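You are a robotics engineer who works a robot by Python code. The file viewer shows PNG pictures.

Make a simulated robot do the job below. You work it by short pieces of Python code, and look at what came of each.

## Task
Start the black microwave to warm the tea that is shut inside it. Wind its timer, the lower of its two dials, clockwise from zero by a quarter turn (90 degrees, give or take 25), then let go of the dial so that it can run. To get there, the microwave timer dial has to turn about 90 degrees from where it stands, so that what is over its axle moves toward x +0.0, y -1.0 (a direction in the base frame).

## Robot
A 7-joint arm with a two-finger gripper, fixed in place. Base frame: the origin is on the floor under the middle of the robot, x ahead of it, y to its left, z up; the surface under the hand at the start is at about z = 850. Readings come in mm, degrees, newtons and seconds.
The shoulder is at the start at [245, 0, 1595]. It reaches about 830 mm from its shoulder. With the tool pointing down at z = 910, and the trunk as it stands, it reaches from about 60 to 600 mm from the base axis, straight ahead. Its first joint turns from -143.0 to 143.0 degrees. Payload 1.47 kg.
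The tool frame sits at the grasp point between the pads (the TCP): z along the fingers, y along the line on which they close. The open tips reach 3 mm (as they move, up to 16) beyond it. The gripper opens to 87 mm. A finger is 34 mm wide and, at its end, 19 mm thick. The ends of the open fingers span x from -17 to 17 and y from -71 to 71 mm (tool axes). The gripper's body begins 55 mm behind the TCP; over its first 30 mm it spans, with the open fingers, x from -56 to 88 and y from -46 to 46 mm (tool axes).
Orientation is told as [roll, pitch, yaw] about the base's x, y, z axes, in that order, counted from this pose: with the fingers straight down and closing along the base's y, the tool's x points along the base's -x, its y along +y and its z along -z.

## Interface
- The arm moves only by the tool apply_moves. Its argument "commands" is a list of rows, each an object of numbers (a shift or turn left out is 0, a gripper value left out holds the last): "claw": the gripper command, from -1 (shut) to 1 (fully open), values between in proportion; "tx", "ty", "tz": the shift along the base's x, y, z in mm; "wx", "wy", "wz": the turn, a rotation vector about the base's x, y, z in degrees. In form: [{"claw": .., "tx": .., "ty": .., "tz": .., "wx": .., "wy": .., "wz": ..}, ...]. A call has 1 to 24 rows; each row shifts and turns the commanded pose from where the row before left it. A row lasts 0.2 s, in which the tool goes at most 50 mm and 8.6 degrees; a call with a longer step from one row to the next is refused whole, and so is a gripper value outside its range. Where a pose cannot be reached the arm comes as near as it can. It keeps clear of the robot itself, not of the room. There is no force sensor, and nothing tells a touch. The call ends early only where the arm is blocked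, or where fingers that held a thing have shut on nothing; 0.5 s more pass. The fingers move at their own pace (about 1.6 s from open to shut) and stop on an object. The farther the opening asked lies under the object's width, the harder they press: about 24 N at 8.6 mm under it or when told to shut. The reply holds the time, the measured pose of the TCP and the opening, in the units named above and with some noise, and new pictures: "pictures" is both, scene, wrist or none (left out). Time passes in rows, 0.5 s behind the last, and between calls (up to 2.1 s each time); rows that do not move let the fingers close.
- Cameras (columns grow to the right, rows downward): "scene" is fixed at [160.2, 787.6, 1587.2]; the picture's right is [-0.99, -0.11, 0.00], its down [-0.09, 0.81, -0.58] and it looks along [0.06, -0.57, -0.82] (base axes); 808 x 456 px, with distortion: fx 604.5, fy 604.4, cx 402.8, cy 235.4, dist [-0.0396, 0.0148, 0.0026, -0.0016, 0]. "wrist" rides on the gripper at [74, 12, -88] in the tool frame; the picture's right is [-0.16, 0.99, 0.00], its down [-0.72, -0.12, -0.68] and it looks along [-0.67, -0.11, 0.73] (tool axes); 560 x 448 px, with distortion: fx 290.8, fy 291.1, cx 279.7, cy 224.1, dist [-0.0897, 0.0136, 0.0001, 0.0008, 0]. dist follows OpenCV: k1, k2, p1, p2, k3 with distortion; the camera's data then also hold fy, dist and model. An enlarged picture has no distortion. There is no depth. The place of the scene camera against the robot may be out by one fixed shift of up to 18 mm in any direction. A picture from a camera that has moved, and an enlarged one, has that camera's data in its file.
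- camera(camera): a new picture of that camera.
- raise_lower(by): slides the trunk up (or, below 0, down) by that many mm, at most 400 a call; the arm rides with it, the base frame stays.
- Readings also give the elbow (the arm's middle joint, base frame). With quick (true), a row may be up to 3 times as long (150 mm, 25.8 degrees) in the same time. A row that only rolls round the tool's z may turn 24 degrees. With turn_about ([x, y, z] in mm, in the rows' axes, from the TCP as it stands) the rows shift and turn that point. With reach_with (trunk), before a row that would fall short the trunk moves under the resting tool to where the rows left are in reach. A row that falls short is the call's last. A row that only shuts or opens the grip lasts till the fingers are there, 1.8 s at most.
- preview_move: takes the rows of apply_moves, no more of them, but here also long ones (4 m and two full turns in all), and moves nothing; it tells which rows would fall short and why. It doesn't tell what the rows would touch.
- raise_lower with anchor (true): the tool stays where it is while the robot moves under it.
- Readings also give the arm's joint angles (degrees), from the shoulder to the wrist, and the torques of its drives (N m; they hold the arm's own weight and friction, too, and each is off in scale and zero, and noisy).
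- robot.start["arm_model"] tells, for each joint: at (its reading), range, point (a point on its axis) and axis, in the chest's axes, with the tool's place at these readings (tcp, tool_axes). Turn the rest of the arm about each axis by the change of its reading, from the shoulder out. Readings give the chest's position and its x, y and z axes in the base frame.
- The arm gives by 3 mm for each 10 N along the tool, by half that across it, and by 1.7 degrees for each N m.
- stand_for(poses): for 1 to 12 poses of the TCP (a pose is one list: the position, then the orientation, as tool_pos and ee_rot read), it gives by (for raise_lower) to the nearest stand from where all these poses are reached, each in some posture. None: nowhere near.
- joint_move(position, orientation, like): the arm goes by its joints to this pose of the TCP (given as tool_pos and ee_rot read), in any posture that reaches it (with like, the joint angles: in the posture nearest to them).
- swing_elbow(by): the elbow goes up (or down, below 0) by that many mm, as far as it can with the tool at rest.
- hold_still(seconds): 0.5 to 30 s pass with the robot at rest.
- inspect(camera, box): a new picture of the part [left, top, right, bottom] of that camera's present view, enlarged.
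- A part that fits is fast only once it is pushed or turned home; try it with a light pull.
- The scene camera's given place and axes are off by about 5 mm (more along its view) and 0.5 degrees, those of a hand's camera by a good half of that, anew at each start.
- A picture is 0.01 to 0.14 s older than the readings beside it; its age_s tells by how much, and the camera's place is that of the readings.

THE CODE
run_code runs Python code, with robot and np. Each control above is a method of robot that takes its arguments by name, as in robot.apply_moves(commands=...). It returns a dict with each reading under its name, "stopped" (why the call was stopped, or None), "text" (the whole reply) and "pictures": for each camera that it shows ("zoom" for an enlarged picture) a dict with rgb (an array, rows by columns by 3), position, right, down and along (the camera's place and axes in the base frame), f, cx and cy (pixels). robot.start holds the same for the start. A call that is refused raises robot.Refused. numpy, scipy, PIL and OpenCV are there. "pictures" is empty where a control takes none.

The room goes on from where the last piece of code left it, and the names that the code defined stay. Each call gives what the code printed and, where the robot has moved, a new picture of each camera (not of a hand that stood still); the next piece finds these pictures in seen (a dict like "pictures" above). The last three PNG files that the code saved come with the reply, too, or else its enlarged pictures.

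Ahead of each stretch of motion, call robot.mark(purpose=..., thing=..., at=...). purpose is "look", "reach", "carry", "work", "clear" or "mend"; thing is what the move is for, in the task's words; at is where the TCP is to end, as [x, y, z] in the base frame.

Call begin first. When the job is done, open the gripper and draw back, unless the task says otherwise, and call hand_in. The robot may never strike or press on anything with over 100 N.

Request:
begin()

```text
The code runs in /workdir/runs/start0.
time: 0.0
tool_pos: [73.5, 336.1, 1165.7]
ee_rot: [0.1, 0.0, 0.0]
opening: 87.1
joint angles: [-87.4, 10.1, -35.5, 20.8, -67.4, -39.3, 94.7]
joint torques: [-0.66, 8.44, -4.26, 0.8, -0.05, -0.11, -0.02]
elbow: [85.9, 173.3, 1348.9]
trunk travel left (down, up): [-885.0, 355.0]
chest position: [-1.0, 0.5, 1510.2]
chest axes: [[1.0, 0.0004, 0.0], [-0.0004, 1.0, 0.0], [0.0, 0.0, 1.0]]
at 0 s; pictures: scene, wrist
```

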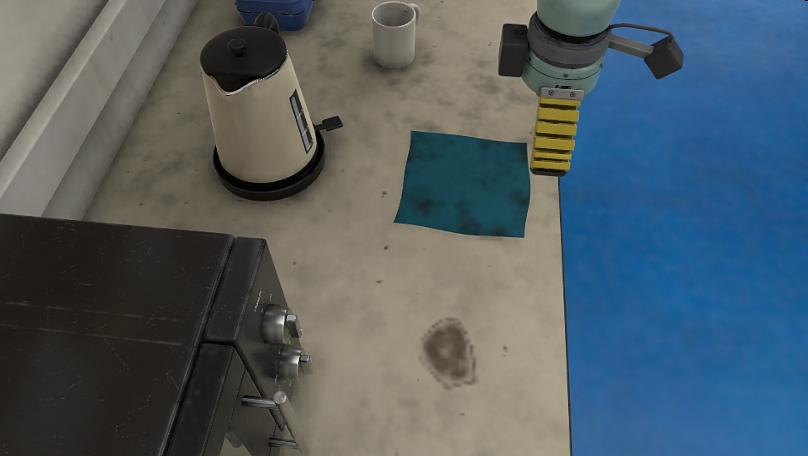

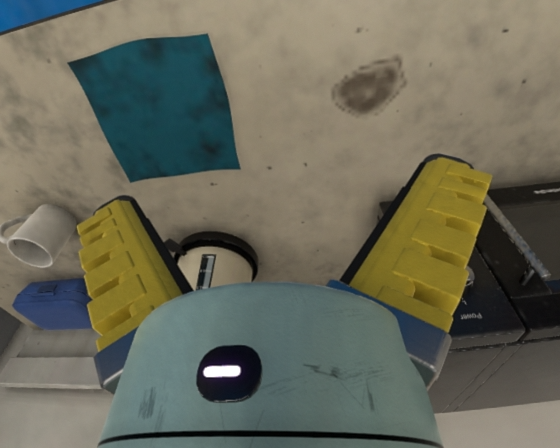

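```python
print(robot.start.keys())
print(robot.start['arm_model'])
for k,v in robot.start['pictures'].items():
    print(k,{a:b for a,b in v.items() if a!='rgb'})
z=robot.inspect(camera='scene',box=[230,280,350,400])
print({a:b for a,b in z['pictures']['zoom'].items() if a!='rgb'}, z['pictures']['zoom']['rgb'].shape)
z1=z['pictures']['zoom']
z=robot.inspect(camera='scene',box=[150,220,386,456])
z2=z['pictures']['zoom']
z=robot.inspect(camera='wrist',box=[360,170,560,370])
z3=z['pictures']['zoom']
```

```text
dict_keys(['stopped', 'text', 'time', 'tool_pos', 'ee_rot', 'opening', 'joint angles', 'joint torques', 'elbow', 'trunk travel left (down, up)', 'chest position', 'chest axes', 'pictures', 'arm_model'])
{'at': [-87.37, 10.15, -35.47, 20.8, -67.36, -39.34, 94.67], 'range': [[-141.0, 141.0], [-24.0, 37.0], [-36.0, 36.0], [-17.0, 37.0], [-164.0, 164.0], [-39.0, 39.0], [-172.0, 172.0]], 'point': [[245.0, 0.0, 85.0], [246.1, 24.5, -90.3], [220.9, 68.9, -163.8], [86.0, 176.8, -160.0], [82.7, 218.2, -137.9], [73.1, 336.1, -160.8], [73.0, 336.1, -220.8]], 'axis': [[0.0, 0.0, -1.0], [2.9968, -0.1377, 0.0], [-0.0791, -1.7224, -1.0135], [1.3929, 1.8538, -3.2593], [-0.0715, 0.8798, 0.4699], [2.9901, 0.2437, -0.0011], [-0.0004, 0.0001, -1.0]], 'slides': [False, False, False, False, False, False, False], 'tcp': [73.0, 336.2, -343.2], 'tool_axes': [[-1.0, 0.0003, 0.0004], [0.0003, 1.0, 0.0001], [-0.0004, 0.0001, -1.0]]}
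scene {'position': array([ 160.2,  787.6, 1587.2]), 'right': array([-0.9943, -0.1062,  0.    ]), 'down': array([-0.0868,  0.8131, -0.5756]), 'along': array([ 0.0611, -0.5724, -0.8177]), 'f': 604.5, 'cx': 402.8, 'cy': 235.4, 'fy': 604.4, 'dist': array([-0.0396,  0.0148,  0.0026, -0.0016,  0.    ]), 'model': 'radial', 'age_s': 0.027}
wrist {'position': array([4.0000e-01, 3.4770e+02, 1.2538e+03]), 'right': array([ 1.584e-01,  9.874e-01, -3.000e-04]), 'down': array([ 0.7234, -0.1159,  0.6806]), 'along': array([ 0.672 , -0.1081, -0.7326]), 'f': 290.8, 'cx': 279.7, 'cy': 224.1, 'fy': 291.1, 'dist': array([-0.0897,  0.0136,  0.0001,  0.0008,  0.    ]), 'model': 'radial', 'age_s': 0.018}
{'position': array([ 160.2,  787.6, 1587.2]), 'right': array([-0.9943, -0.1062,  0.    ]), 'down': array([-0.0868,  0.8131, -0.5756]), 'along': array([ 0.0611, -0.5724, -0.8177]), 'f': 2285.7, 'cx': 831.1, 'cy': -168.6, 'age_s': 0.027} (455, 808, 3)
at 0 s; pictures: 002_zoom.png, 003_zoom.png, 004_zoom.png
```

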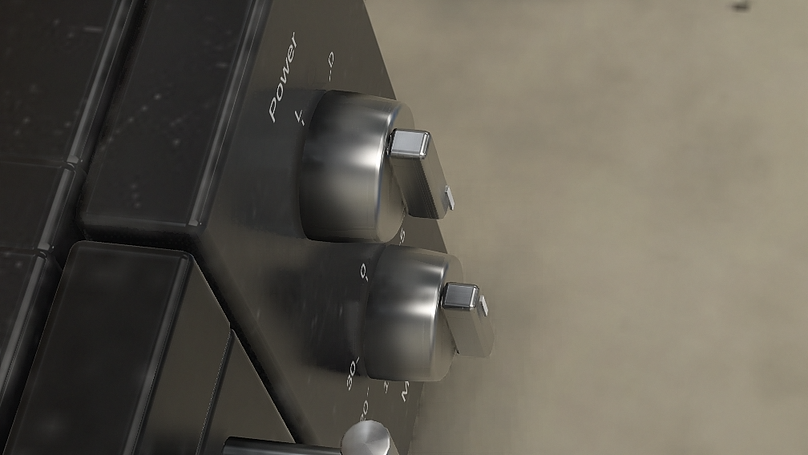

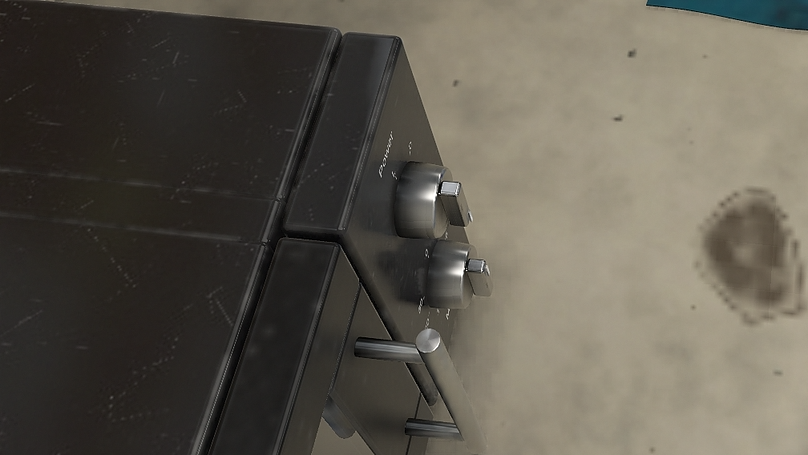

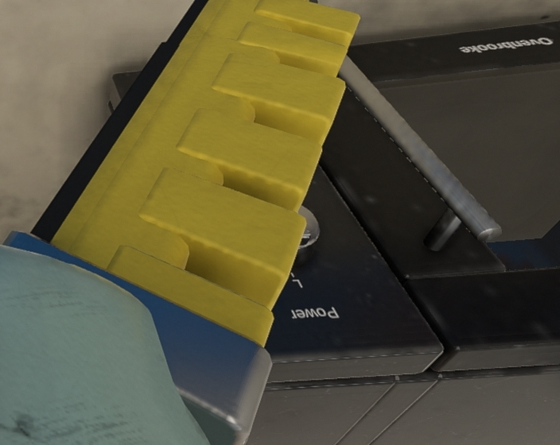

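```python
import cv2
from scipy.spatial.transform import Rotation as R
def ray(p,u,v):
    if 'dist' in p and p['dist'] is not None:
        K=np.array([[p['f'],0,p['cx']],[0,p.get('fy',p['f']),p['cy']],[0,0,1]])
        x,y=cv2.undistortPoints(np.array([[[u,v]]],float),K,np.array(p['dist']))[0,0]
    else:
        x=(u-p['cx'])/p['f'];y=(v-p['cy'])/p.get('fy',p['f'])
    d=np.array(p['along'])+x*np.array(p['right'])+y*np.array(p['down'])
    return np.array(p['position'],float),d/np.linalg.norm(d)
def tri(*rs):
    A=np.zeros((3,3));b=np.zeros(3)
    for o,d in rs:
        M=np.eye(3)-np.outer(d,d);A+=M;b+=M@o
    P=np.linalg.solve(A,b)
    return P.round(1),[round(float(np.linalg.norm(np.cross(P-o,d))),1) for o,d in rs]
def plane(r,ax,val):
    o,d=r;return (o+d*(val-o[ax])/d[ax]).round(1)
def proj(p,P):
    q=np.array(P)-p['position'];x=q@p['right']/(q@p['along']);y=q@p['down']/(q@p['along'])
    if p.get('dist') is not None:
        k1,k2,p1,p2,k3=p['dist'];r2=x*x+y*y;s=1+k1*r2+k2*r2*r2
        x,y=x*s+2*p1*x*y+p2*(r2+2*x*x),y*s+p1*(r2+2*y*y)+2*p2*x*y
    return np.array([p['cx']+p['f']*x,p['cy']+p.get('fy',p['f'])*y]).round(1)
print('handle top',tri(ray(z2,428,341),ray(z3,490,234)))
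print('Power',tri(ray(z2,386,154),ray(z3,315,313)))
print('L',tri(ray(z2,394,174),ray(z3,297,283)))
print('corner',tri(ray(z2,343,234),ray(z3,443,350)))
s0=robot.start['pictures']['scene'];w0=robot.start['pictures']['wrist']
print('cloth',tri(ray(s0,394,222),ray(w0,240,169)),tri(ray(s0,524,237),ray(w0,208,34)),tri(ray(s0,412,131),ray(w0,132,182)))
from PIL import Image
z4=robot.inspect(camera='scene',box=[255,325,335,395])['pictures']['zoom']
z5=robot.inspect(camera='scene',box=[470,0,700,190])['pictures']['zoom']
```

```text
handle top (array([ 291.8,  607.4, 1070. ]), [4.7, 4.7])
Power (array([ 327.8,  523.1, 1088. ]), [3.7, 3.7])
L (array([ 328. ,  523.1, 1068.5]), [4.5, 4.5])
corner (array([ 330.6,  576.1, 1110.7]), [5.0, 5.0])
cloth (array([233.2, 248.6, 856. ]), [4.1, 4.1]) (array([ 40.8, 256.6, 857. ]), [5.6, 5.6]) (array([221.9,  69.5, 868.3]), [1.8, 1.8])
at 0 s; pictures: 005_zoom.png, 006_zoom.png
```

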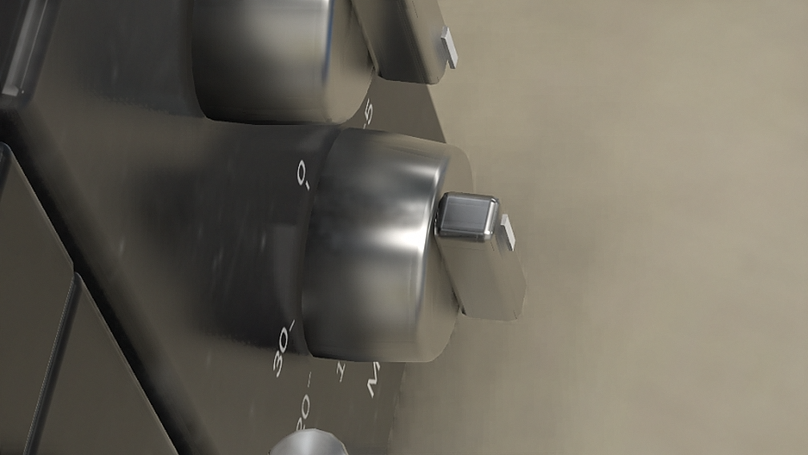

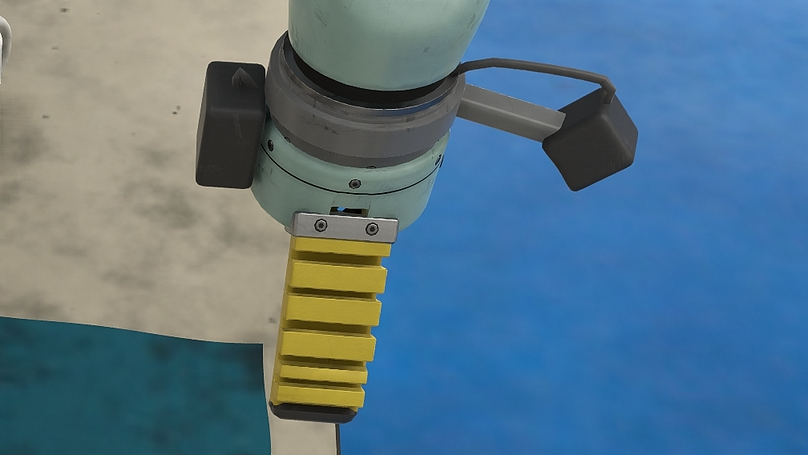

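```python
for n,p,uv,x in [('0',z4,(302,174),328),('30',z4,(281,352),328),('5',z4,(369,113),328),('20',z4,(303,412),328),('M',z4,(373,380),328),('L',z1,(298,116),328),('Power',z1,(283,76),328),
  ('base far',z4,(345,127),328),('base near',z4,(315,357),328)]:
    print(n,plane(ray(p,*uv),0,x))
for n,uv in [('ridge top base',(440,213)),('ridge top front',(497,216)),('dial front top',(438,190)),('dial base top',(320,185)),('ridge bot front',(524,300))]:
    print(n,plane(ray(z4,*uv),1,521))
def ori(Rm):
    R0=np.diag([-1,1,-1.])
    return R.from_matrix(Rm@R0.T).as_euler('xyz',degrees=True).round(2).tolist()
def rot(e):
    return R.from_euler('xyz',e,degrees=True).as_matrix()@np.diag([-1,1,-1.])
Rh=rot([0,-90,0]);print(Rh.round(2))
def Rr(a,pitch=0): return R.from_rotvec([a,0,0],degrees=True).as_matrix()@Rh
for a in [0,90,180,270]:
    poses=[[210,523,960]+ori(Rr(a))]+[[285,523,960]+ori(Rr(a+b)) for b in (0,45,90)]
    print(a,robot.stand_for(poses=poses)['text'])
```

```text
0 [328.  520.8 958.4]
30 [328.  547.5 944.3]
5 [328.  492.3 922.4]
20 [328.  548.9 919.8]
M [328.  524.4 872.7]
L [ 328.   522.2 1058.4]
Power [ 328.   521.7 1078.8]
base far [328.  502.  937.2]
base near [328.  538.9 920.4]
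ridge top base [305.2 521.  948. ]
ridge top front [294.9 521.  949.2]
dial front top [304.1 521.  957.9]
dial base top [325.3 521.  955. ]
ridge bot front [294.7 521.  911.9]
[[-0.  0.  1.]
 [ 0.  1.  0.]
 [-1.  0. -0.]]
solution.py:74: UserWarning: Gimbal lock detected. Setting third angle to zero since it is not possible to uniquely determine all angles.
0 by: None
90 by: None
180 by: None
270 by: None
at 0 s; pictures: scene, wrist
```

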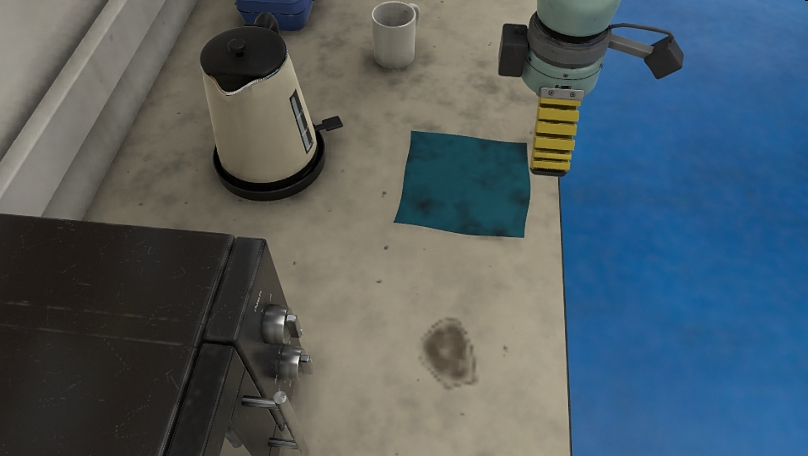

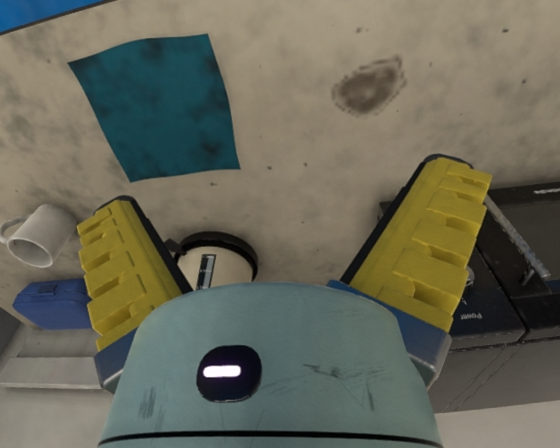

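```python
import warnings;warnings.filterwarnings('ignore')
from scipy.optimize import least_squares
am=robot.start['arm_model']
q0=np.array(am['at']);rng=np.array(am['range']);PT=np.array(am['point']);AX=np.array(am['axis'])
print(np.linalg.norm(AX,axis=1))
C0=np.array(robot.start['chest position'])
def fk(q,dz=0,full=False):
    Rm=np.eye(3);t=np.zeros(3);pts=[]
    for i in range(7):
        pts.append(Rm@PT[i]+t)
        Ri=R.from_rotvec(AX[i]*np.radians(q[i]-q0[i])).as_matrix()
        t=t+Rm@(PT[i]-Ri@PT[i]);Rm=Rm@Ri
    c=C0+[0,0,dz]
    p=Rm@np.array(am['tcp'])+t+c;Rt=Rm@np.array(am['tool_axes']).T
    if full: return p,Rt,np.array(pts)+c
    return p,Rt
for pos in ([285,523,935],[230,523,935]):
  for a in [0,90,180,270]:
    print(pos,a,ori(Rr(a)),robot.stand_for(poses=[pos+ori(Rr(a))])['text'])
for pitch in (10,20,30,45):
  for a in (0,180):
    Rm=R.from_rotvec([0,pitch,0],degrees=True).as_matrix()@Rr(a)
    print(pitch,a,ori(Rm),robot.stand_for(poses=[[285,523,935]+ori(Rm)])['text'])
print(robot.preview_move(commands=[dict(tx=210,ty=187,tz=-230,wy=-90)])['text'])
```

```text
[1.         2.99996192 2.0000252  3.99997267 0.99998315 3.00001482
 1.00000008]
[285, 523, 935] 0 [0.0, -90.0, 0.0] by: None
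[285, 523, 935] 90 [90.0, 0.0, -90.0] by: None
[285, 523, 935] 180 [180.0, 90.0, 0.0] by: None
[285, 523, 935] 270 [-90.0, 0.0, 90.0] by: None
[230, 523, 935] 0 [0.0, -90.0, 0.0] by: None
[230, 523, 935] 90 [90.0, 0.0, -90.0] by: None
[230, 523, 935] 180 [180.0, 90.0, 0.0] by: None
[230, 523, 935] 270 [-90.0, 0.0, 90.0] by: None
10 0 [0.0, -80.0, 0.0] by: None
10 180 [0.0, 80.0, -180.0] by: None
20 0 [0.0, -70.0, 0.0] by: None
20 180 [0.0, 70.0, -180.0] by: None
30 0 [0.0, -60.0, 0.0] by: None
30 180 [0.0, 60.0, 180.0] by: None
45 0 [0.0, -45.0, 0.0] by: None
45 180 [0.0, 45.0, 180.0] by: None
would fall short: row 1 (row 1: the arm can't take that pose from this posture; short by 226.0 mm and 56.0 degrees; no clear posture reaches the last pose from here; with reach_with the robot looks for a place from which the rows are in reach)
at 0 s; pictures: scene, wrist
```

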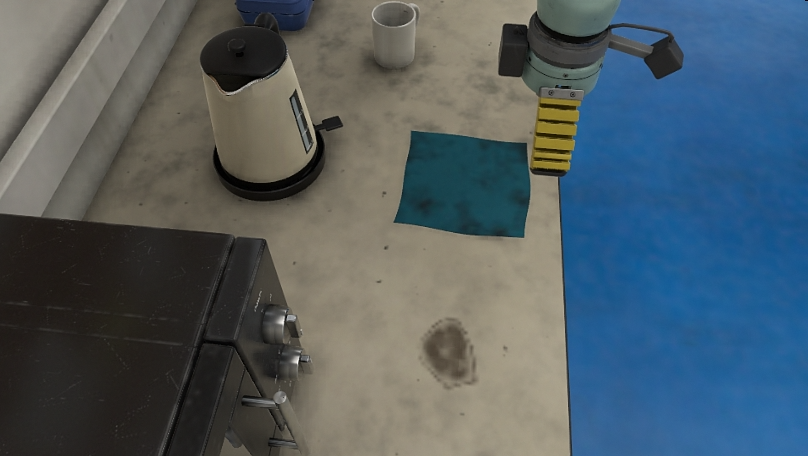

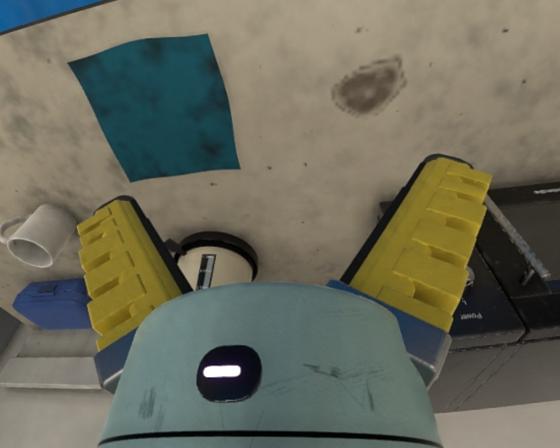

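```python
from scipy.optimize import minimize
best=[]
for s in range(8):
    x0=np.random.uniform(rng[:,0],rng[:,1])
    f=lambda q:-np.linalg.norm(fk(q,0,True)[2][5][:2]-[244,0.5])
    r=minimize(f,x0,bounds=rng)
    best.append((r.fun,r.x))
best.sort(key=lambda a:a[0]);print(best[0],fk(best[0][1],0,True)[2].round())
def Rc(phi,psi,flip=True):
    # wrist sits phi off the axle, at clock angle psi (0 = above, 90 = toward -y); camera outward if flip
    return R.from_rotvec([psi,0,0],degrees=True).as_matrix()@R.from_rotvec([0,phi,0],degrees=True).as_matrix()@Rr(180 if flip else 0)
print(Rc(30,90).round(2))
for phi in (10,15,20,25,30,35,45,55):
    print(phi,[(psi,robot.stand_for(poses=[[305,522,933]+ori(Rc(phi,psi))]).get('by')) for psi in (10,20,30,45,60,90,110)])
```

```text
(np.float64(-437.11629042764844), array([  7.43206036,  22.87274068,  -7.06666757,  12.27002057,
         0.02722048, -18.86301923,  22.84618946])) [[ 244.    0. 1595.]
 [ 268.   -3. 1420.]
 [ 351.   14. 1389.]
 [ 520.   28. 1420.]
 [ 561.   31. 1442.]
 [ 679.   44. 1420.]
 [ 731.   52. 1392.]]
[[ 0.5   0.    0.87]
 [-0.87 -0.    0.5 ]
 [ 0.   -1.   -0.  ]]
10 [(10, None), (20, None), (30, None), (45, None), (60, None), (90, None), (110, None)]
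15 [(10, None), (20, None), (30, None), (45, -500.0), (60, -500.0), (90, -500.0), (110, -500.0)]
20 [(10, None), (20, None), (30, -500.0), (45, -500.0), (60, -500.0), (90, -500.0), (110, -500.0)]
25 [(10, None), (20, None), (30, -500.0), (45, -400.0), (60, -400.0), (90, -500.0), (110, -500.0)]
30 [(10, None), (20, -500.0), (30, -400.0), (45, -400.0), (60, -400.0), (90, -400.0), (110, -500.0)]
35 [(10, None), (20, -400.0), (30, -400.0), (45, -400.0), (60, -400.0), (90, -400.0), (110, -500.0)]
45 [(10, -400.0), (20, -400.0), (30, -400.0), (45, -300.0), (60, -300.0), (90, -400.0), (110, -400.0)]
55 [(10, -400.0), (20, -300.0), (30, -300.0), (45, -300.0), (60, -300.0), (90, -300.0), (110, -400.0)]
at 0 s; pictures: scene, wrist
```

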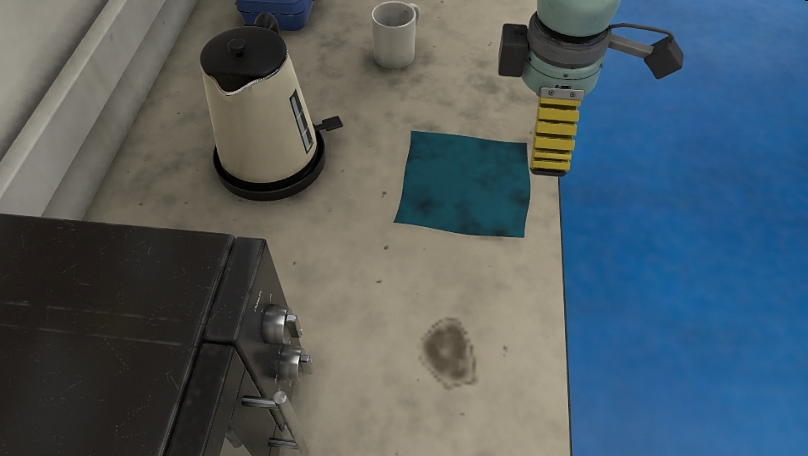

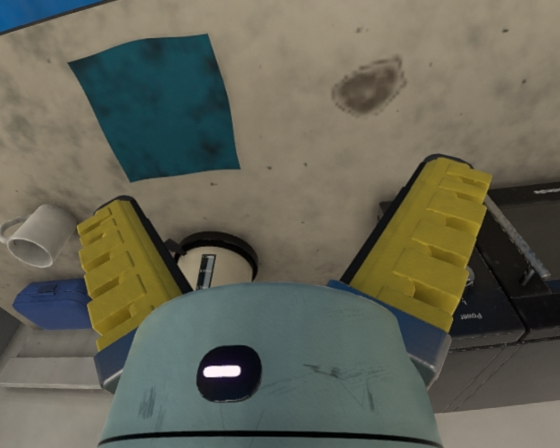

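```python
def Rv(a,deg): return R.from_rotvec(np.array(a,float)*np.radians(deg)).as_matrix()
N=[1,3,2,4,1,3,1]
# axes in the straight (zero) posture
Rm=np.eye(3);A0=[]
for i in range(7):
    a=Rm.T@AX[i]/N[i];A0.append(np.round(a));print(a.round(3))
    Rm=Rm@Rv(A0[-1],N[i]*q0[i])
T0=Rm.T@np.array(am['tool_axes']).T;print(T0.round(3))
T0=R.from_matrix(T0).as_matrix()
def fk2(q,dz=0):
    p=C0+[245,0,85+dz];Rm=Rv(A0[0],q[0]);pts=[p.copy()];L=85
    for i in range(1,7):
        Ri=Rv(A0[i],q[i])
        for k in range(N[i]):
            if i==6:L=60
            p=p-Rm[:,2]*L;L=47;pts.append(p.copy());Rm=Rm@Ri
    p=p-Rm[:,2]*122.4;pts.append(p)
    return p,Rm@T0,np.array(pts)
p,Rt,pts=fk2(q0);print((pts-C0).round(1));print(PT)
def ik(P,Rm,dz,qs,w=0.01):
    qs=np.clip(qs,rng[:,0]+.01,rng[:,1]-.01)
    def f(q):
        p,Rt,_=fk2(q,dz)
        return np.r_[p-P,200*R.from_matrix(Rt@Rm.T).as_rotvec(),w*(q-qs)*N]
    r=least_squares(f,qs,bounds=(rng[:,0],rng[:,1]),max_nfev=60)
    return r.x,np.linalg.norm(r.fun[:6])
for dz in (-400,-450,-500):
  for phi,psi in [(30,20),(35,15),(25,25),(30,65),(30,110),(22,110)]:
    sols=[]
    for s in range(6):
        qs=q0 if s==0 else np.random.uniform(rng[:,0],rng[:,1])*[0,1,1,1,1,1,1]+[-90,0,0,0,0,0,0]
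        q,e=ik(np.array([303,522,933.]),Rc(phi,psi,False),dz,qs)
        sols.append((round(e,1),q.round().tolist(),fk2(q,dz)[2][:-1,2].min().round()))
    print(dz,phi,psi,sols[0],sorted(sols)[0])
```

```text
[ 0.  0. -1.]
[-0. -1.  0.]
[-1. -0.  0.]
[-0. -1.  0.]
[ 0. -0. -1.]
[-0. -1.  0.]
[ 0.  0. -1.]
[[-1.  0. -0.]
 [ 0.  1. -0.]
 [ 0. -0. -1.]]
[[ 245.     0.    85. ]
 [ 245.     0.     0. ]
 [ 245.4    8.3  -46.3]
 [ 246.1   24.6  -90.3]
 [ 247.2   48.4 -130.9]
 [ 220.9   69.  -163.9]
 [ 176.8   78.8 -177.1]
 [ 136.4  102.3 -181. ]
 [ 104.7  136.5 -175.1]
 [  85.9  177.  -160.1]
 [  82.6  218.3 -138. ]
 [  79.2  259.7 -115.9]
 [  75.4  305.6 -125.2]
 [  73.   335.3 -161.5]
 [  73.   335.3 -221.5]
 [  73.   335.3 -343.9]]
[[ 245.     0.    85. ]
 [ 246.1   24.5  -90.3]
 [ 220.9   68.9 -163.8]
 [  86.   176.8 -160. ]
 [  82.7  218.2 -137.9]
 [  73.1  336.1 -160.8]
 [  73.   336.1 -220.8]]
-400 30 20 (np.float64(0.0), [-97.0, 28.0, -8.0, 3.0, -64.0, -34.0, 112.0], np.float64(991.0)) (np.float64(0.0), [-117.0, 29.0, 6.0, 1.0, -62.0, -32.0, 112.0], np.float64(990.0))
-400 35 15 (np.float64(0.0), [-97.0, 29.0, -7.0, 3.0, -58.0, -35.0, 106.0], np.float64(1001.0)) (np.float64(0.0), [-98.0, 29.0, -6.0, 3.0, 122.0, 35.0, -75.0], np.float64(1001.0))
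-400 25 25 (np.float64(0.1), [-101.0, 28.0, -6.0, 2.0, -68.0, -34.0, 121.0], np.float64(980.0)) (np.float64(0.0), [-112.0, 29.0, 2.0, 1.0, 113.0, 32.0, -60.0], np.float64(980.0))
-400 30 65 (np.float64(0.0), [-90.0, 18.0, -16.0, 13.0, -95.0, -29.0, 138.0], np.float64(930.0)) (np.float64(0.0), [-141.0, 37.0, 26.0, -13.0, 72.0, 24.0, 13.0], np.float64(959.0))
-400 30 110 (np.float64(39.2), [-111.0, 13.0, 1.0, 17.0, -88.0, -25.0, 172.0], np.float64(878.0)) (np.float64(0.0), [-141.0, 19.0, 19.0, 4.0, 98.0, 26.0, 29.0], np.float64(899.0))
-400 22 110 (np.float64(48.7), [-112.0, 15.0, 1.0, 16.0, -88.0, -28.0, 172.0], np.float64(893.0)) (np.float64(0.0), [-125.0, 23.0, 9.0, 1.0, 88.0, 29.0, 34.0], np.float64(910.0))
-450 30 20 (np.float64(0.0), [-96.0, 30.0, -9.0, 4.0, -65.0, -36.0, 105.0], np.float64(990.0)) (np.float64(0.0), [-112.0, 30.0, 3.0, 4.0, -64.0, -34.0, 103.0], np.float64(990.0))
-450 35 15 (np.float64(0.0), [-97.0, 31.0, -7.0, 3.0, -58.0, -36.0, 101.0], np.float64(998.0)) (np.float64(0.0), [-108.0, 36.0, 1.0, -5.0, 123.0, 31.0, -68.0], np.float64(1001.0))
-450 25 25 (np.float64(0.0), [-98.0, 29.0, -8.0, 3.0, -70.0, -35.0, 112.0], np.float64(980.0)) (np.float64(0.0), [-120.0, 32.0, 8.0, -1.0, 111.0, 32.0, -64.0], np.float64(980.0))
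-450 30 65 (np.float64(0.0), [-88.0, 20.0, -18.0, 14.0, -96.0, -30.0, 130.0], np.float64(902.0)) (np.float64(0.0), [-114.0, 19.0, 3.0, 16.0, 108.0, 30.0, -54.0], np.float64(891.0))
-450 30 110 (np.float64(21.3), [-111.0, 15.0, 1.0, 17.0, -90.0, -26.0, 172.0], np.float64(847.0)) (np.float64(0.0), [-130.0, 17.0, 14.0, 11.0, 99.0, 27.0, 9.0], np.float64(865.0))
-450 22 110 (np.float64(31.6), [-112.0, 17.0, 1.0, 15.0, -91.0, -28.0, 172.0], np.float64(864.0)) (np.float64(0.0), [-130.0, 22.0, 13.0, 6.0, 93.0, 29.0, 19.0], np.float64(900.0))
-500 30 20 (np.float64(0.0), [-98.0, 33.0, -7.0, 2.0, -63.0, -36.0, 102.0], np.float64(951.0)) (np.float64(0.0), [-98.0, 33.0, -7.0, 2.0, -63.0, -36.0, 102.0], np.float64(951.0))
-500 35 15 (np.float64(1.0), [-103.0, 36.0, -3.0, -1.0, -57.0, -35.0, 101.0], np.float64(957.0)) (np.float64(1.0), [-103.0, 36.0, -3.0, -1.0, -57.0, -35.0, 101.0], np.float64(957.0))
-500 25 25 (np.float64(0.0), [-99.0, 32.0, -8.0, 3.0, -69.0, -36.0, 108.0], np.float64(949.0)) (np.float64(0.0), [-115.0, 36.0, 4.0, -5.0, 110.0, 32.0, -61.0], np.float64(958.0))
-500 30 65 (np.float64(0.0), [-87.0, 22.0, -19.0, 14.0, -95.0, -31.0, 124.0], np.float64(874.0)) (np.float64(0.0), [-141.0, 23.0, 23.0, 12.0, 125.0, 29.0, -54.0], np.float64(884.0))
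-500 30 110 (np.float64(5.3), [-111.0, 18.0, 1.0, 16.0, -93.0, -26.0, 172.0], np.float64(821.0)) (np.float64(0.0), [-128.0, 18.0, 14.0, 14.0, 100.0, 27.0, -2.0], np.float64(830.0))
-500 22 110 (np.float64(16.6), [-111.0, 20.0, 0.0, 14.0, -94.0, -29.0, 172.0], np.float64(841.0)) (np.float64(0.0), [-141.0, 25.0, 20.0, 4.0, -86.0, -27.0, -164.0], np.float64(891.0))
at 0 s; pictures: none, as the robot has not moved
```

```python
D=np.array([303,522,935.])
Rg=Rc(30,20,False)
pre=D-Rg[:,2]*85
qs=np.array([-110,29,2,2,115,32,-65.])
qp,e=ik(pre,Rg,-400,qs);print(pre,qp.round(1),e)
for t in np.linspace(0,1,11):
    p,Rt,pts=fk2(q0+(qp-q0)*t,0);a=fk2(q0)[0];b=pre+[0,0,400];u=np.clip((p-a)@(b-a)/((b-a)@(b-a)),0,1)
    print(round(t,1),p.round(),Rt[:,2].round(2),np.linalg.norm(p-a-u*(b-a)).round())
for dz in (-400,-370):
  for phe in (30,24,18):
    q=qp.copy();out=[]
    for t in np.linspace(0,1,10):
        q,e=ik(D,Rc(30+(phe-30)*t,20+88*t,False),dz,q)
        out.append((round(float(e)),int(fk2(q,dz)[2][:-1,2].min())))
    print(dz,phe,out,q.round())
print(robot.stand_for(poses=[(pre+[0,0,400]).tolist()+ori(Rg)])['text'])
pv=robot.preview_move(commands=[dict(tx=10)]);print(pv)
print(plane(ray(s0,560,180),2,850),plane(ray(s0,570,450),2,850),'kettle',plane(ray(s0,269,165),2,850),'mug',plane(ray(s0,394,55),2,850))
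```

```text
[229.38784068 507.46414391 974.93693638] [-113.    32.6   -2.9   -0.9  118.9   35.6  -62.4] 2.6335021677162027
0.0 [  72.  336. 1166.] [-0.  0. -1.] 0.0
0.1 [ -16.  412. 1201.] [-0.22  0.35 -0.91] 119.0
0.2 [-105.  449. 1259.] [-0.51  0.53 -0.68] 227.0
0.3 [-169.  464. 1331.] [-0.72  0.58 -0.37] 313.0
0.4 [-192.  480. 1406.] [-0.79  0.61 -0.04] 370.0
0.5 [-171.  513. 1473.] [-0.68  0.7   0.24] 390.0
0.6 [-108.  562. 1517.] [-0.4   0.83  0.4 ] 367.0
0.7 [ -13.  607. 1524.] [0.01 0.93 0.38] 302.0
0.8 [  94.  622. 1493.] [0.44 0.88 0.17] 213.0
0.9 [ 185.  588. 1434.] [ 0.76  0.63 -0.16] 110.0
1.0 [ 230.  506. 1375.] [ 0.86  0.18 -0.47] 2.0
-400 30 [(0, 992), (0, 988), (0, 982), (0, 961), (0, 943), (0, 929), (0, 919), (0, 911), (0, 903), (0, 898)] [-131.   17.   14.    9.   98.   27.   18.]
-400 24 [(0, 992), (0, 987), (0, 980), (0, 965), (0, 949), (0, 938), (0, 930), (0, 923), (0, 920), (0, 909)] [-124.   20.    9.    5.   91.   29.   24.]
-400 18 [(0, 992), (0, 985), (0, 978), (0, 969), (0, 956), (0, 948), (0, 942), (0, 936), (0, 926), (0, 917)] [-108.   26.   -3.   -2.   86.   33.   37.]
-370 30 [(0, 992), (0, 988), (0, 982), (0, 974), (0, 966), (0, 957), (0, 945), (0, 935), (0, 920), (0, 904)] [-130.   18.   12.    6.   94.   27.   28.]
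-370 24 [(0, 992), (0, 987), (0, 980), (0, 972), (0, 963), (0, 954), (0, 945), (0, 936), (0, 924), (0, 912)] [-119.   22.    5.    2.   86.   29.   34.]
-370 18 [(0, 992), (0, 985), (0, 978), (0, 969), (0, 961), (0, 952), (0, 944), (0, 936), (0, 926), (8, 921)] [-107.   25.   -3.   -2.   86.   32.   41.]
by: None
{'stopped': None, 'text': 'every row is in reach', 'every row is in reach': '', 'pictures': {}}
[-23.7 136.6 850. ] [-17.8 562.9 850. ] kettle [446.8 155.  850. ] mug [ 276.3 -144.   850. ]
at 0 s; pictures: scene, wrist
```

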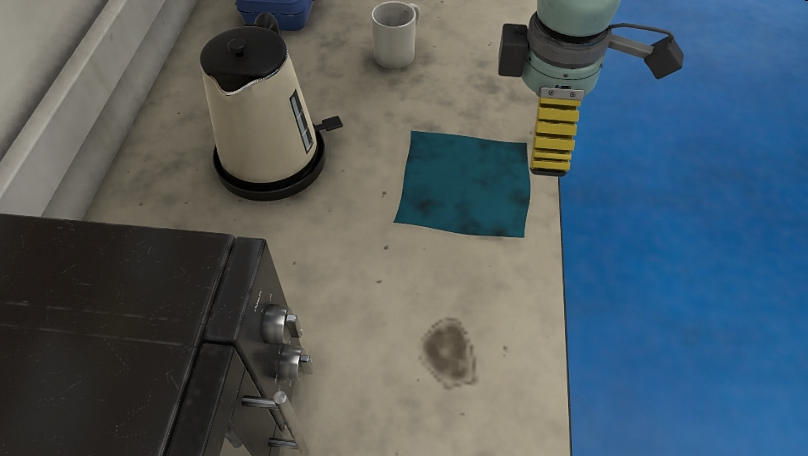

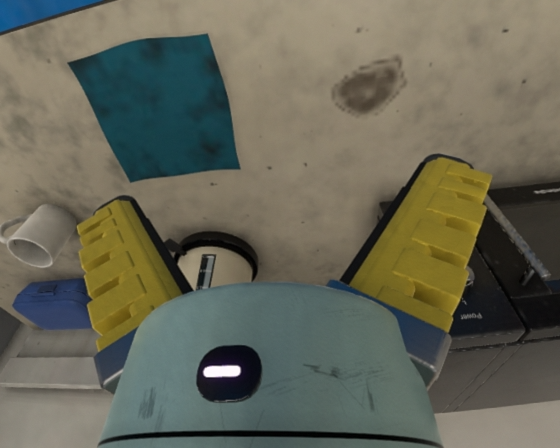

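```python
q=q0.copy()
for dz in range(0,-401,-50):
    q,e=ik(fk2(q0)[0],fk2(q0)[1],dz,q);print(dz,q.round(),round(e,1))
    if dz==-200:q200=q.copy()
Rg=Rc(32,24,True);pre=D-Rg[:,2]*80+[0,-3,0]
qp,e=ik(pre,Rg,-400,np.array([-98,28,-8,3,-64,-34,-68.]));print('pre',pre,qp.round(1),e)
print(robot.stand_for(poses=[(pre+[0,0,400]).tolist()+ori(Rg)])['text'])
for t in np.linspace(0,1,6):
    p,Rt,pts=fk2(q200+(qp-q200)*t,-200);print(round(t,1),p.round(),Rt[:,2].round(2),Rt[:,0].round(2))
for phi,psi in [(30,20),(32,20),(35,18),(35,15),(38,15),(40,12)]:
    print(phi,psi,[robot.stand_for(poses=[[303,y,1335]+ori(Rc(phi,psi))]).get('by') for y in (515,520,525,530)])
```

```text
0 [-87.  10. -36.  21. -68. -39.  95.] 1.5
-50 [-98.  11. -36.  25. -77. -39.  88.] 29.1
-100 [-108.   12.  -36.   28.  -88.  -39.   82.] 52.1
-150 [-116.   15.  -36.   30.  -98.  -39.   76.] 71.9
-200 [-122.   17.  -36.   31. -107.  -39.   71.] 90.0
-250 [-125.   20.  -36.   32. -115.  -39.   68.] 108.3
-300 [-127.   23.  -36.   32. -120.  -39.   66.] 127.6
-350 [-128.   25.  -36.   31. -123.  -39.   64.] 148.3
-400 [-128.   27.  -36.   30. -124.  -39.   64.] 170.3
pre [235.15615231 501.75699339 973.72842694] [-100.2   28.2  -12.     5.9  -68.3  -38.4  -70.3] 0.002955664519605506
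by: 0.0
0.0 [  81.  318. 1134.] [ 0.01  0.4  -0.92] [-1.    0.   -0.01]
0.2 [  74.  369. 1187.] [ 0.19  0.57 -0.8 ] [-0.75 -0.44 -0.49]
0.4 [  75.  414. 1216.] [ 0.38  0.63 -0.68] [-0.14 -0.69 -0.71]
0.6 [  99.  457. 1218.] [ 0.56  0.59 -0.58] [ 0.43 -0.81 -0.4 ]
0.8 [ 153.  491. 1201.] [ 0.73  0.45 -0.52] [ 0.63 -0.74  0.25]
1.0 [ 235.  502. 1174.] [ 0.85  0.22 -0.48] [ 0.53 -0.34  0.77]
30 20 [-100.0, -100.0, -100.0, None]
32 20 [0.0, -100.0, -100.0, 0.0]
35 18 [0.0, 0.0, 0.0, 0.0]
35 15 [0.0, 0.0, 0.0, None]
38 15 [0.0, 0.0, 0.0, 0.0]
40 12 [0.0, 0.0, 0.0, None]
at 0 s; pictures: scene, wrist
```

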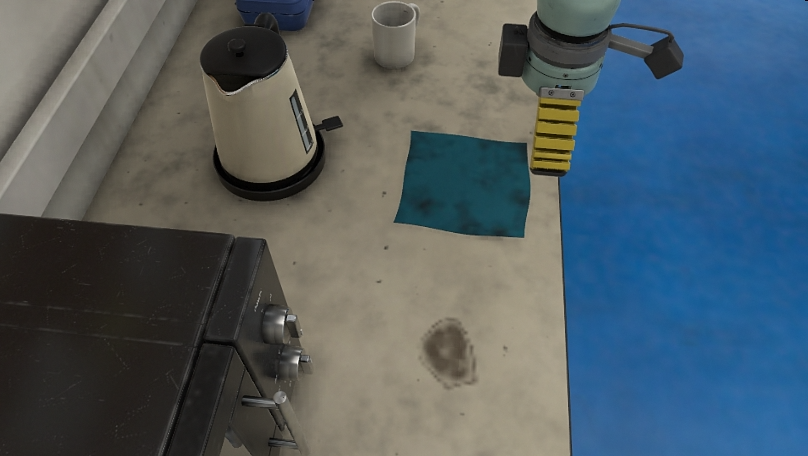

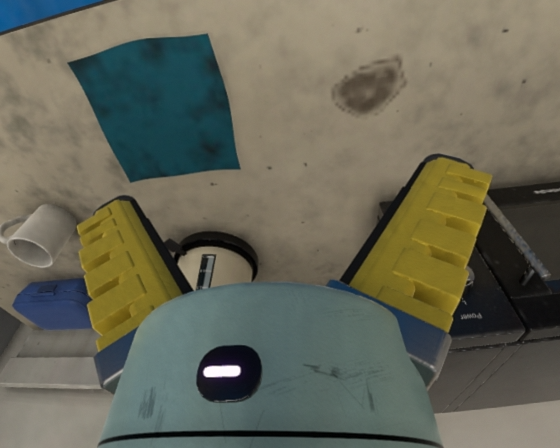

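```python
robot.mark(purpose='reach',thing='microwave timer dial',at=(pre+[0,0,400]).round().tolist())
r=robot.joint_move(position=(pre+[0,0,400]).tolist(),orientation=ori(Rg),like=qp.tolist())
print(r['text'])
def st(r):
    q=np.array(r['joint angles']);dz=r['chest position'][2]-C0[2]
    p,Rt,pts=fk2(q,dz);print('model',p.round(1),'dz',round(dz,1),'link z',pts[:,2].round().tolist());return q,dz
q,dz=st(r);print(fk2(q,dz)[2].round())
```

```text
time: 4.0
tool_pos: [235.0, 500.5, 1373.4]
ee_rot: [-40.3, 50.9, 147.0]
opening: 87.1
joint angles: [-99.6, 28.1, -12.5, 5.9, -68.6, -38.5, -70.4]
joint torques: [-0.34, 12.87, -0.15, 2.38, -1.93, 0.1, -0.01]
elbow: [104.5, 301.2, 1442.0]
trunk travel left (down, up): [-885.0, 355.0]
chest position: [-1.1, -0.5, 1508.4]
chest axes: [[1.0, 0.0, 0.0], [0.0, 1.0, 0.0], [0.0, 0.0, 1.0]]
model [ 235.4  500.8 1371.1] dz -1.8 link z [1593.0, 1508.0, 1467.0, 1441.0, 1436.0, 1432.0, 1427.0, 1428.0, 1433.0, 1444.0, 1458.0, 1473.0, 1474.0, 1459.0, 1430.0, 1371.0]
[[ 244.    0. 1593.]
 [ 244.    0. 1508.]
 [ 240.   22. 1467.]
 [ 234.   61. 1441.]
 [ 226.  107. 1436.]
 [ 208.  150. 1432.]
 [ 182.  189. 1427.]
 [ 155.  228. 1428.]
 [ 129.  266. 1433.]
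 [ 103.  304. 1444.]
 [  78.  341. 1458.]
 [  54.  378. 1473.]
 [  55.  425. 1474.]
 [  81.  462. 1459.]
 [ 132.  475. 1430.]
 [ 235.  501. 1371.]]
at 4 s; pictures: scene, wrist
```

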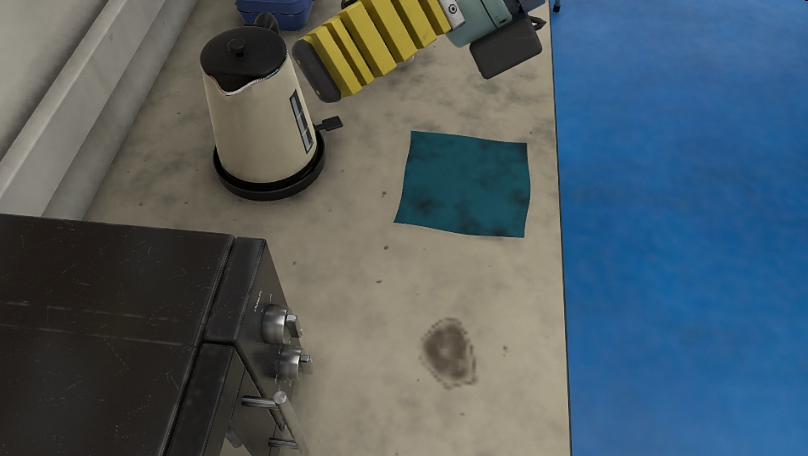

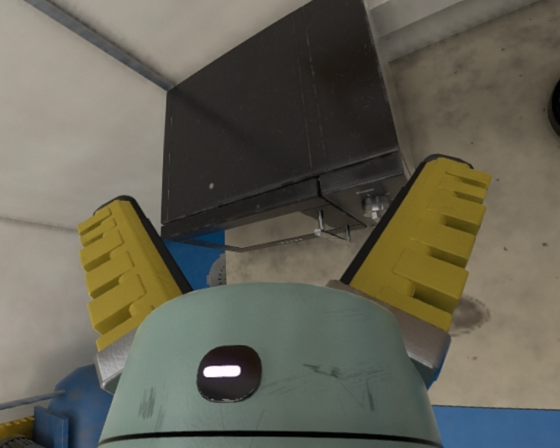

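```python
w1=seen['wrist']
z6=robot.inspect(camera='wrist',box=[305,160,405,250])['pictures']['zoom']
z7=robot.inspect(camera='scene',box=[490,0,624,76])['pictures']['zoom']
for P in ([292,607,1070],[328,523,1088],[295,522,1040],[295,522,935]): print(P,proj(z6,P))
```

```text
[292, 607, 1070] [121.4 373.4]
[328, 523, 1088] [361.6 178. ]
[295, 522, 1040] [425.8 324.9]
[295, 522, 935] [491.  377.8]
at 4 s; pictures: 118_zoom.png, 119_zoom.png
```

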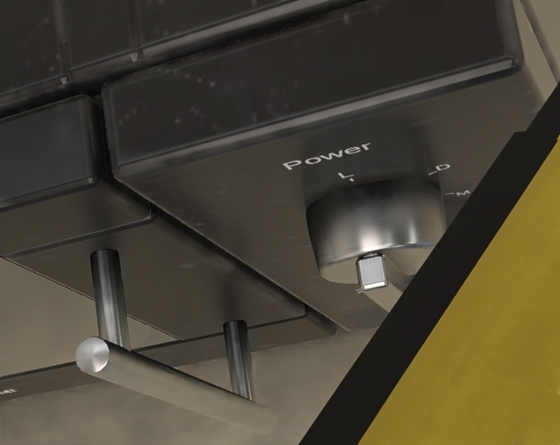

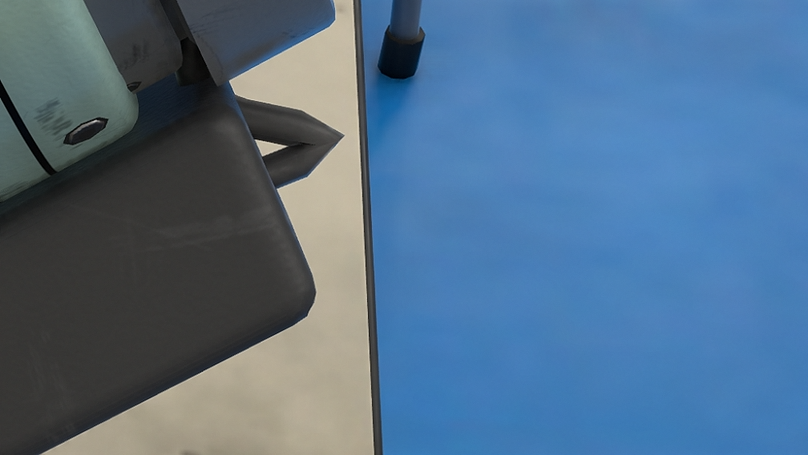

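```python
print('handle',tri(ray(z6,92,355),ray(z3,490,234)),'Power',tri(ray(z6,327,156),ray(z3,315,313)))
robot.mark(purpose='reach',thing='microwave timer dial',at=pre.round().tolist())
r=robot.raise_lower(by=-400);print(r['text']);q,dz=st(r)
```

```text
handle (array([ 301.9,  614.5, 1067.1]), [3.0, 3.0]) Power (array([ 339.3,  529.1, 1084.7]), [3.1, 3.1])
time: 11.2
tool_pos: [234.0, 501.0, 973.8]
ee_rot: [-40.2, 50.7, 146.8]
opening: 87.1
joint angles: [-99.9, 28.1, -12.3, 6.0, -68.7, -38.5, -70.3]
joint torques: [-0.55, 13.39, 0.12, 2.25, -1.9, 0.07, -0.05]
elbow: [103.6, 302.6, 1045.6]
trunk travel left (down, up): [-485.0, 755.0]
chest position: [0.8, -0.6, 1108.6]
chest axes: [[1.0, 0.0, 0.0], [0.0, 1.0, 0.0], [0.0, 0.0, 1.0]]
model [235.5 501.  972.8] dz -401.6 link z [1194.0, 1109.0, 1067.0, 1041.0, 1036.0, 1032.0, 1028.0, 1028.0, 1034.0, 1044.0, 1059.0, 1074.0, 1075.0, 1061.0, 1032.0, 973.0]
at 11 s; pictures: scene, wrist
```

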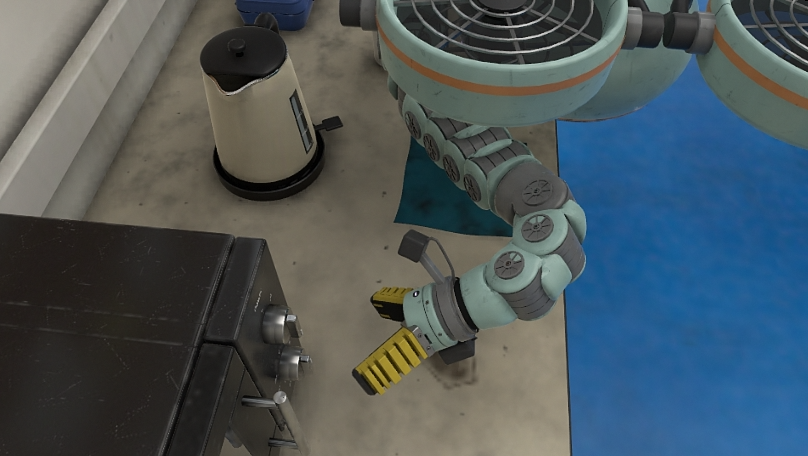

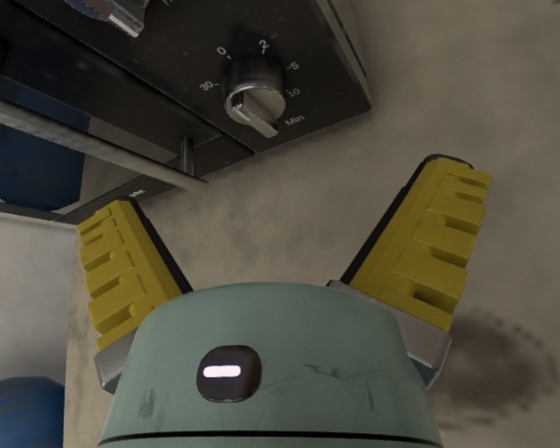

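```python
w2=seen['wrist'];s2=seen['scene']
z8=robot.inspect(camera='wrist',box=[180,30,330,150])['pictures']['zoom']
z9=robot.inspect(camera='wrist',box=[100,0,400,240])['pictures']['zoom']
z10=robot.inspect(camera='scene',box=[240,260,500,406])['pictures']['zoom']
print(z8['position'],z9['position'],w2['position'])
```

```text
[ 199.   447.1 1069.6] [ 199.   447.1 1069.6] [ 199.   447.1 1069.6]
at 11 s; pictures: 122_zoom.png, 123_zoom.png, 124_zoom.png
```

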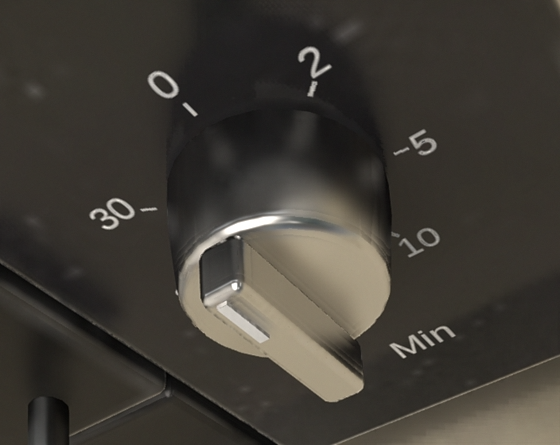

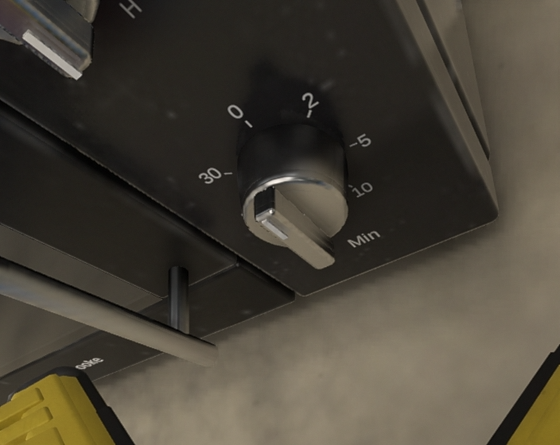

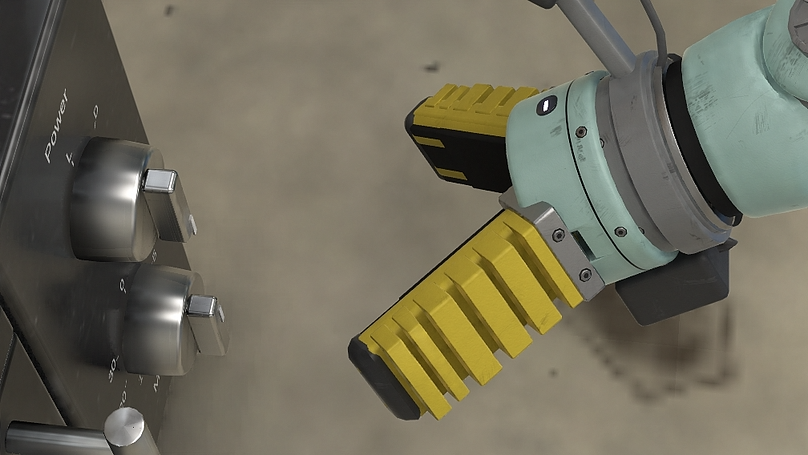

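```python
T_start=(np.array([73.5,336.1,1165.7]),rot([0.1,0,0]))
T_1=(np.array([235.0,500.5,1373.4]),rot([-40.3,50.9,147.0]))
T_2=(np.array(r['tool_pos']),rot(r['ee_rot']))
S=None
obs={
'handle':[(z2,S,428,341),(z3,T_start,490,234),(z6,T_1,92,355),(z10,S,125,426)],
'Power':[(z1,S,283,76),(z3,T_start,315,313),(z6,T_1,327,156)],
'L':[(z1,S,298,116),(z3,T_start,297,283),(z6,T_1,346,174)],
'D':[(z1,S,331,59),(z6,T_1,443,167)],
'uridge':[(z1,S,410,142),(z6,T_1,372,272)],
'0':[(z4,S,302,174),(z8,T_2,163,85)],
'30':[(z4,S,281,352),(z8,T_2,112,213)],
'30t':[(z4,S,292,326),(z8,T_2,149,209)],
'5':[(z4,S,369,111),(z8,T_2,424,143)],
'ridge':[(z4,S,467,213),(z8,T_2,221,268)],
'mark':[(z4,S,508,233),(z8,T_2,243,323)],
'umark':[(z4,S,449,47),(z9,T_2,52,56)],
'c1':[(s0,S,394,222),(w0,T_start,240,169)],
'c2':[(s0,S,524,237),(w0,T_start,208,34)],
'c3':[(s0,S,412,131),(w0,T_start,132,182)],
'c4':[(s0,S,527,143),(w0,T_start,68,63)],
't1':[(s0,S,386,247),(w0,T_start,269,167)],
't2':[(s0,S,379,281.5),(w0,T_start,305,164),(w1,T_1,545,244)],
't3':[(s0,S,384,193),(w0,T_start,214,184)],
't4':[(s0,S,505,348),(w0,T_start,359,30)],
}
names=list(obs)
def adj(p,T,x):
    p=dict(p)
    if T is None: dp=x[0:3];Rm=R.from_rotvec(x[3:6],degrees=True).as_matrix()
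    else: dp=T[1]@x[6:9];Rm=R.from_rotvec(T[1]@x[9:12],degrees=True).as_matrix()
    p['position']=p['position']+dp
    for k in('right','down','along'):p[k]=Rm@p[k]
    return p
def pj(p,P):
    q=np.array(P)-p['position'];x=q@p['right']/(q@p['along']);y=q@p['down']/(q@p['along'])
    if p.get('dist') is not None:
        k1,k2,p1,p2,k3=p['dist'];r2=x*x+y*y;s=1+k1*r2+k2*r2*r2
        x,y=x*s+2*p1*x*y+p2*(r2+2*x*x),y*s+p1*(r2+2*y*y)+2*p2*x*y
    return np.array([p['cx']+p['f']*x,p['cy']+p.get('fy',p['f'])*y])
def res(x):
    o=[x[0:3]/10,x[3:6]/0.4,x[6:9]/2.5,x[9:12]/0.25]
    a,b,c=x[12:15];led=x[15:18]
    for p,T,L,uv in [(z5,T_start,[-a,b,c],(320,225)),(z5,T_start,[a,b,c],(372,229)),(z10,T_2,[a,-b,c],(558,235)),(z10,T_2,[-a,-b,c],(586,274)),(z10,T_2,led,(546,105))]:
        o.append((pj(adj(p,None,x),T[0]+T[1]@L)-uv)/p['f']/0.002)
    o.append((pj(adj(w2,T_2,x),T_2[0]+T_2[1]@led)-(222,371))/3);o.append([led[1]/0.5])
    for i,n in enumerate(names):
        P=x[18+3*i:21+3*i]
        for p,T,u,v in obs[n]: o.append((pj(adj(p,T,x),P)-(u,v))/p['f']/(0.0012 if T is None else 0.004))
        if n[0]=='t':o.append([(P[2]-850)/4])
    X=lambda n:x[18+3*names.index(n):21+3*names.index(n)]
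    o.append([(X(n)[0]-X('0')[0])/1 for n in ('Power','L','D','30','30t','5')])
    o.append([(X(n)[1]-X('0')[1])/1 for n in ('Power','L')])
    return np.concatenate(o)
x0=np.r_[np.zeros(12),9,40,-58,33,0,-66,np.concatenate([tri(*[ray(p,u,v) for p,T,u,v in obs[n]])[0] for n in names])]
sol=least_squares(res,x0);X=sol.x;print(sol.cost,X[:18].round(2))
sd=np.sqrt(np.diag(np.linalg.inv(sol.jac.T@sol.jac)))
for i,n in enumerate(names):print(n,X[18+3*i:21+3*i].round(1),sd[18+3*i:21+3*i].round(1))
xp=X[18+3*names.index('0')]
z8a=adj(z8,T_2,X)
for uv in [(190,108),(312,89),(401,152),(149,209),(398,235),(422,340)]:print(uv,plane(ray(z8a,*uv),0,xp))
for uv in [(303,296),(497,218)]:print('panel bottom',plane(ray(adj(z9,T_2,X),*uv),0,xp))
```

```text
273.97685437633714 [ 11.6   13.64  -1.56  -1.37   0.1   -0.18   4.07   7.81  -4.39   1.4
  -0.22   0.68   9.54  35.72 -68.17  34.32   0.41 -75.9 ]
handle [ 299.   610.2 1068.9] [1.2 1.  1.9]
Power [ 335.2  526.5 1089.3] [1.2 0.8 1.8]
L [ 335.3  526.4 1069.4] [1.2 0.8 1.8]
D [ 332.8  506.6 1065.6] [1.3 1.2 2.7]
uridge [ 305.5  530.6 1069.6] [1.3 1.2 3. ]
0 [333.7 526.3 979.1] [1.1 0.8 1.6]
30 [333.3 552.3 965.5] [1.2 1.  1.7]
30t [333.3 546.3 962.2] [1.2 1.  1.7]
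5 [333.  498.2 945.3] [1.2 0.8 1.8]
ridge [306.7 525.3 967.8] [1.2 0.9 1.7]
mark [300.  525.7 962.2] [1.2 0.9 1.8]
umark [ 301.6  526.3 1033.5] [1.2 1.  1.5]
c1 [240.5 237.1 852.1] [1.8 2.5 3.9]
c2 [ 42.9 249.4 858.4] [1.3 2.5 4.4]
c3 [230.7  45.2 860.7] [2.5 4.8 5.1]
c4 [ 35.1  56.4 864.5] [1.7 6.6 7.3]
t1 [247.  283.8 849.7] [1.6 1.9 2.7]
t2 [253.  327.3 833.5] [1.4 1.4 2.7]
t3 [262.6 182.8 853.1] [1.9 2.5 2.9]
t4 [ 69.8 430.6 849.7] [1.2 1.4 2.7]
(190, 108) [333.7 525.8 973.4]
(312, 89) [333.7 507.9 964.4]
(401, 152) [333.7 503.2 944.9]
(149, 209) [333.7 546.8 961.7]
(398, 235) [333.7 514.3 928. ]
(422, 340) [333.7 527.5 896.3]
panel bottom [333.7 580.1 872.4]
panel bottom [333.7 473.7 871.8]
at 11 s; pictures: none, as the robot has not moved
```

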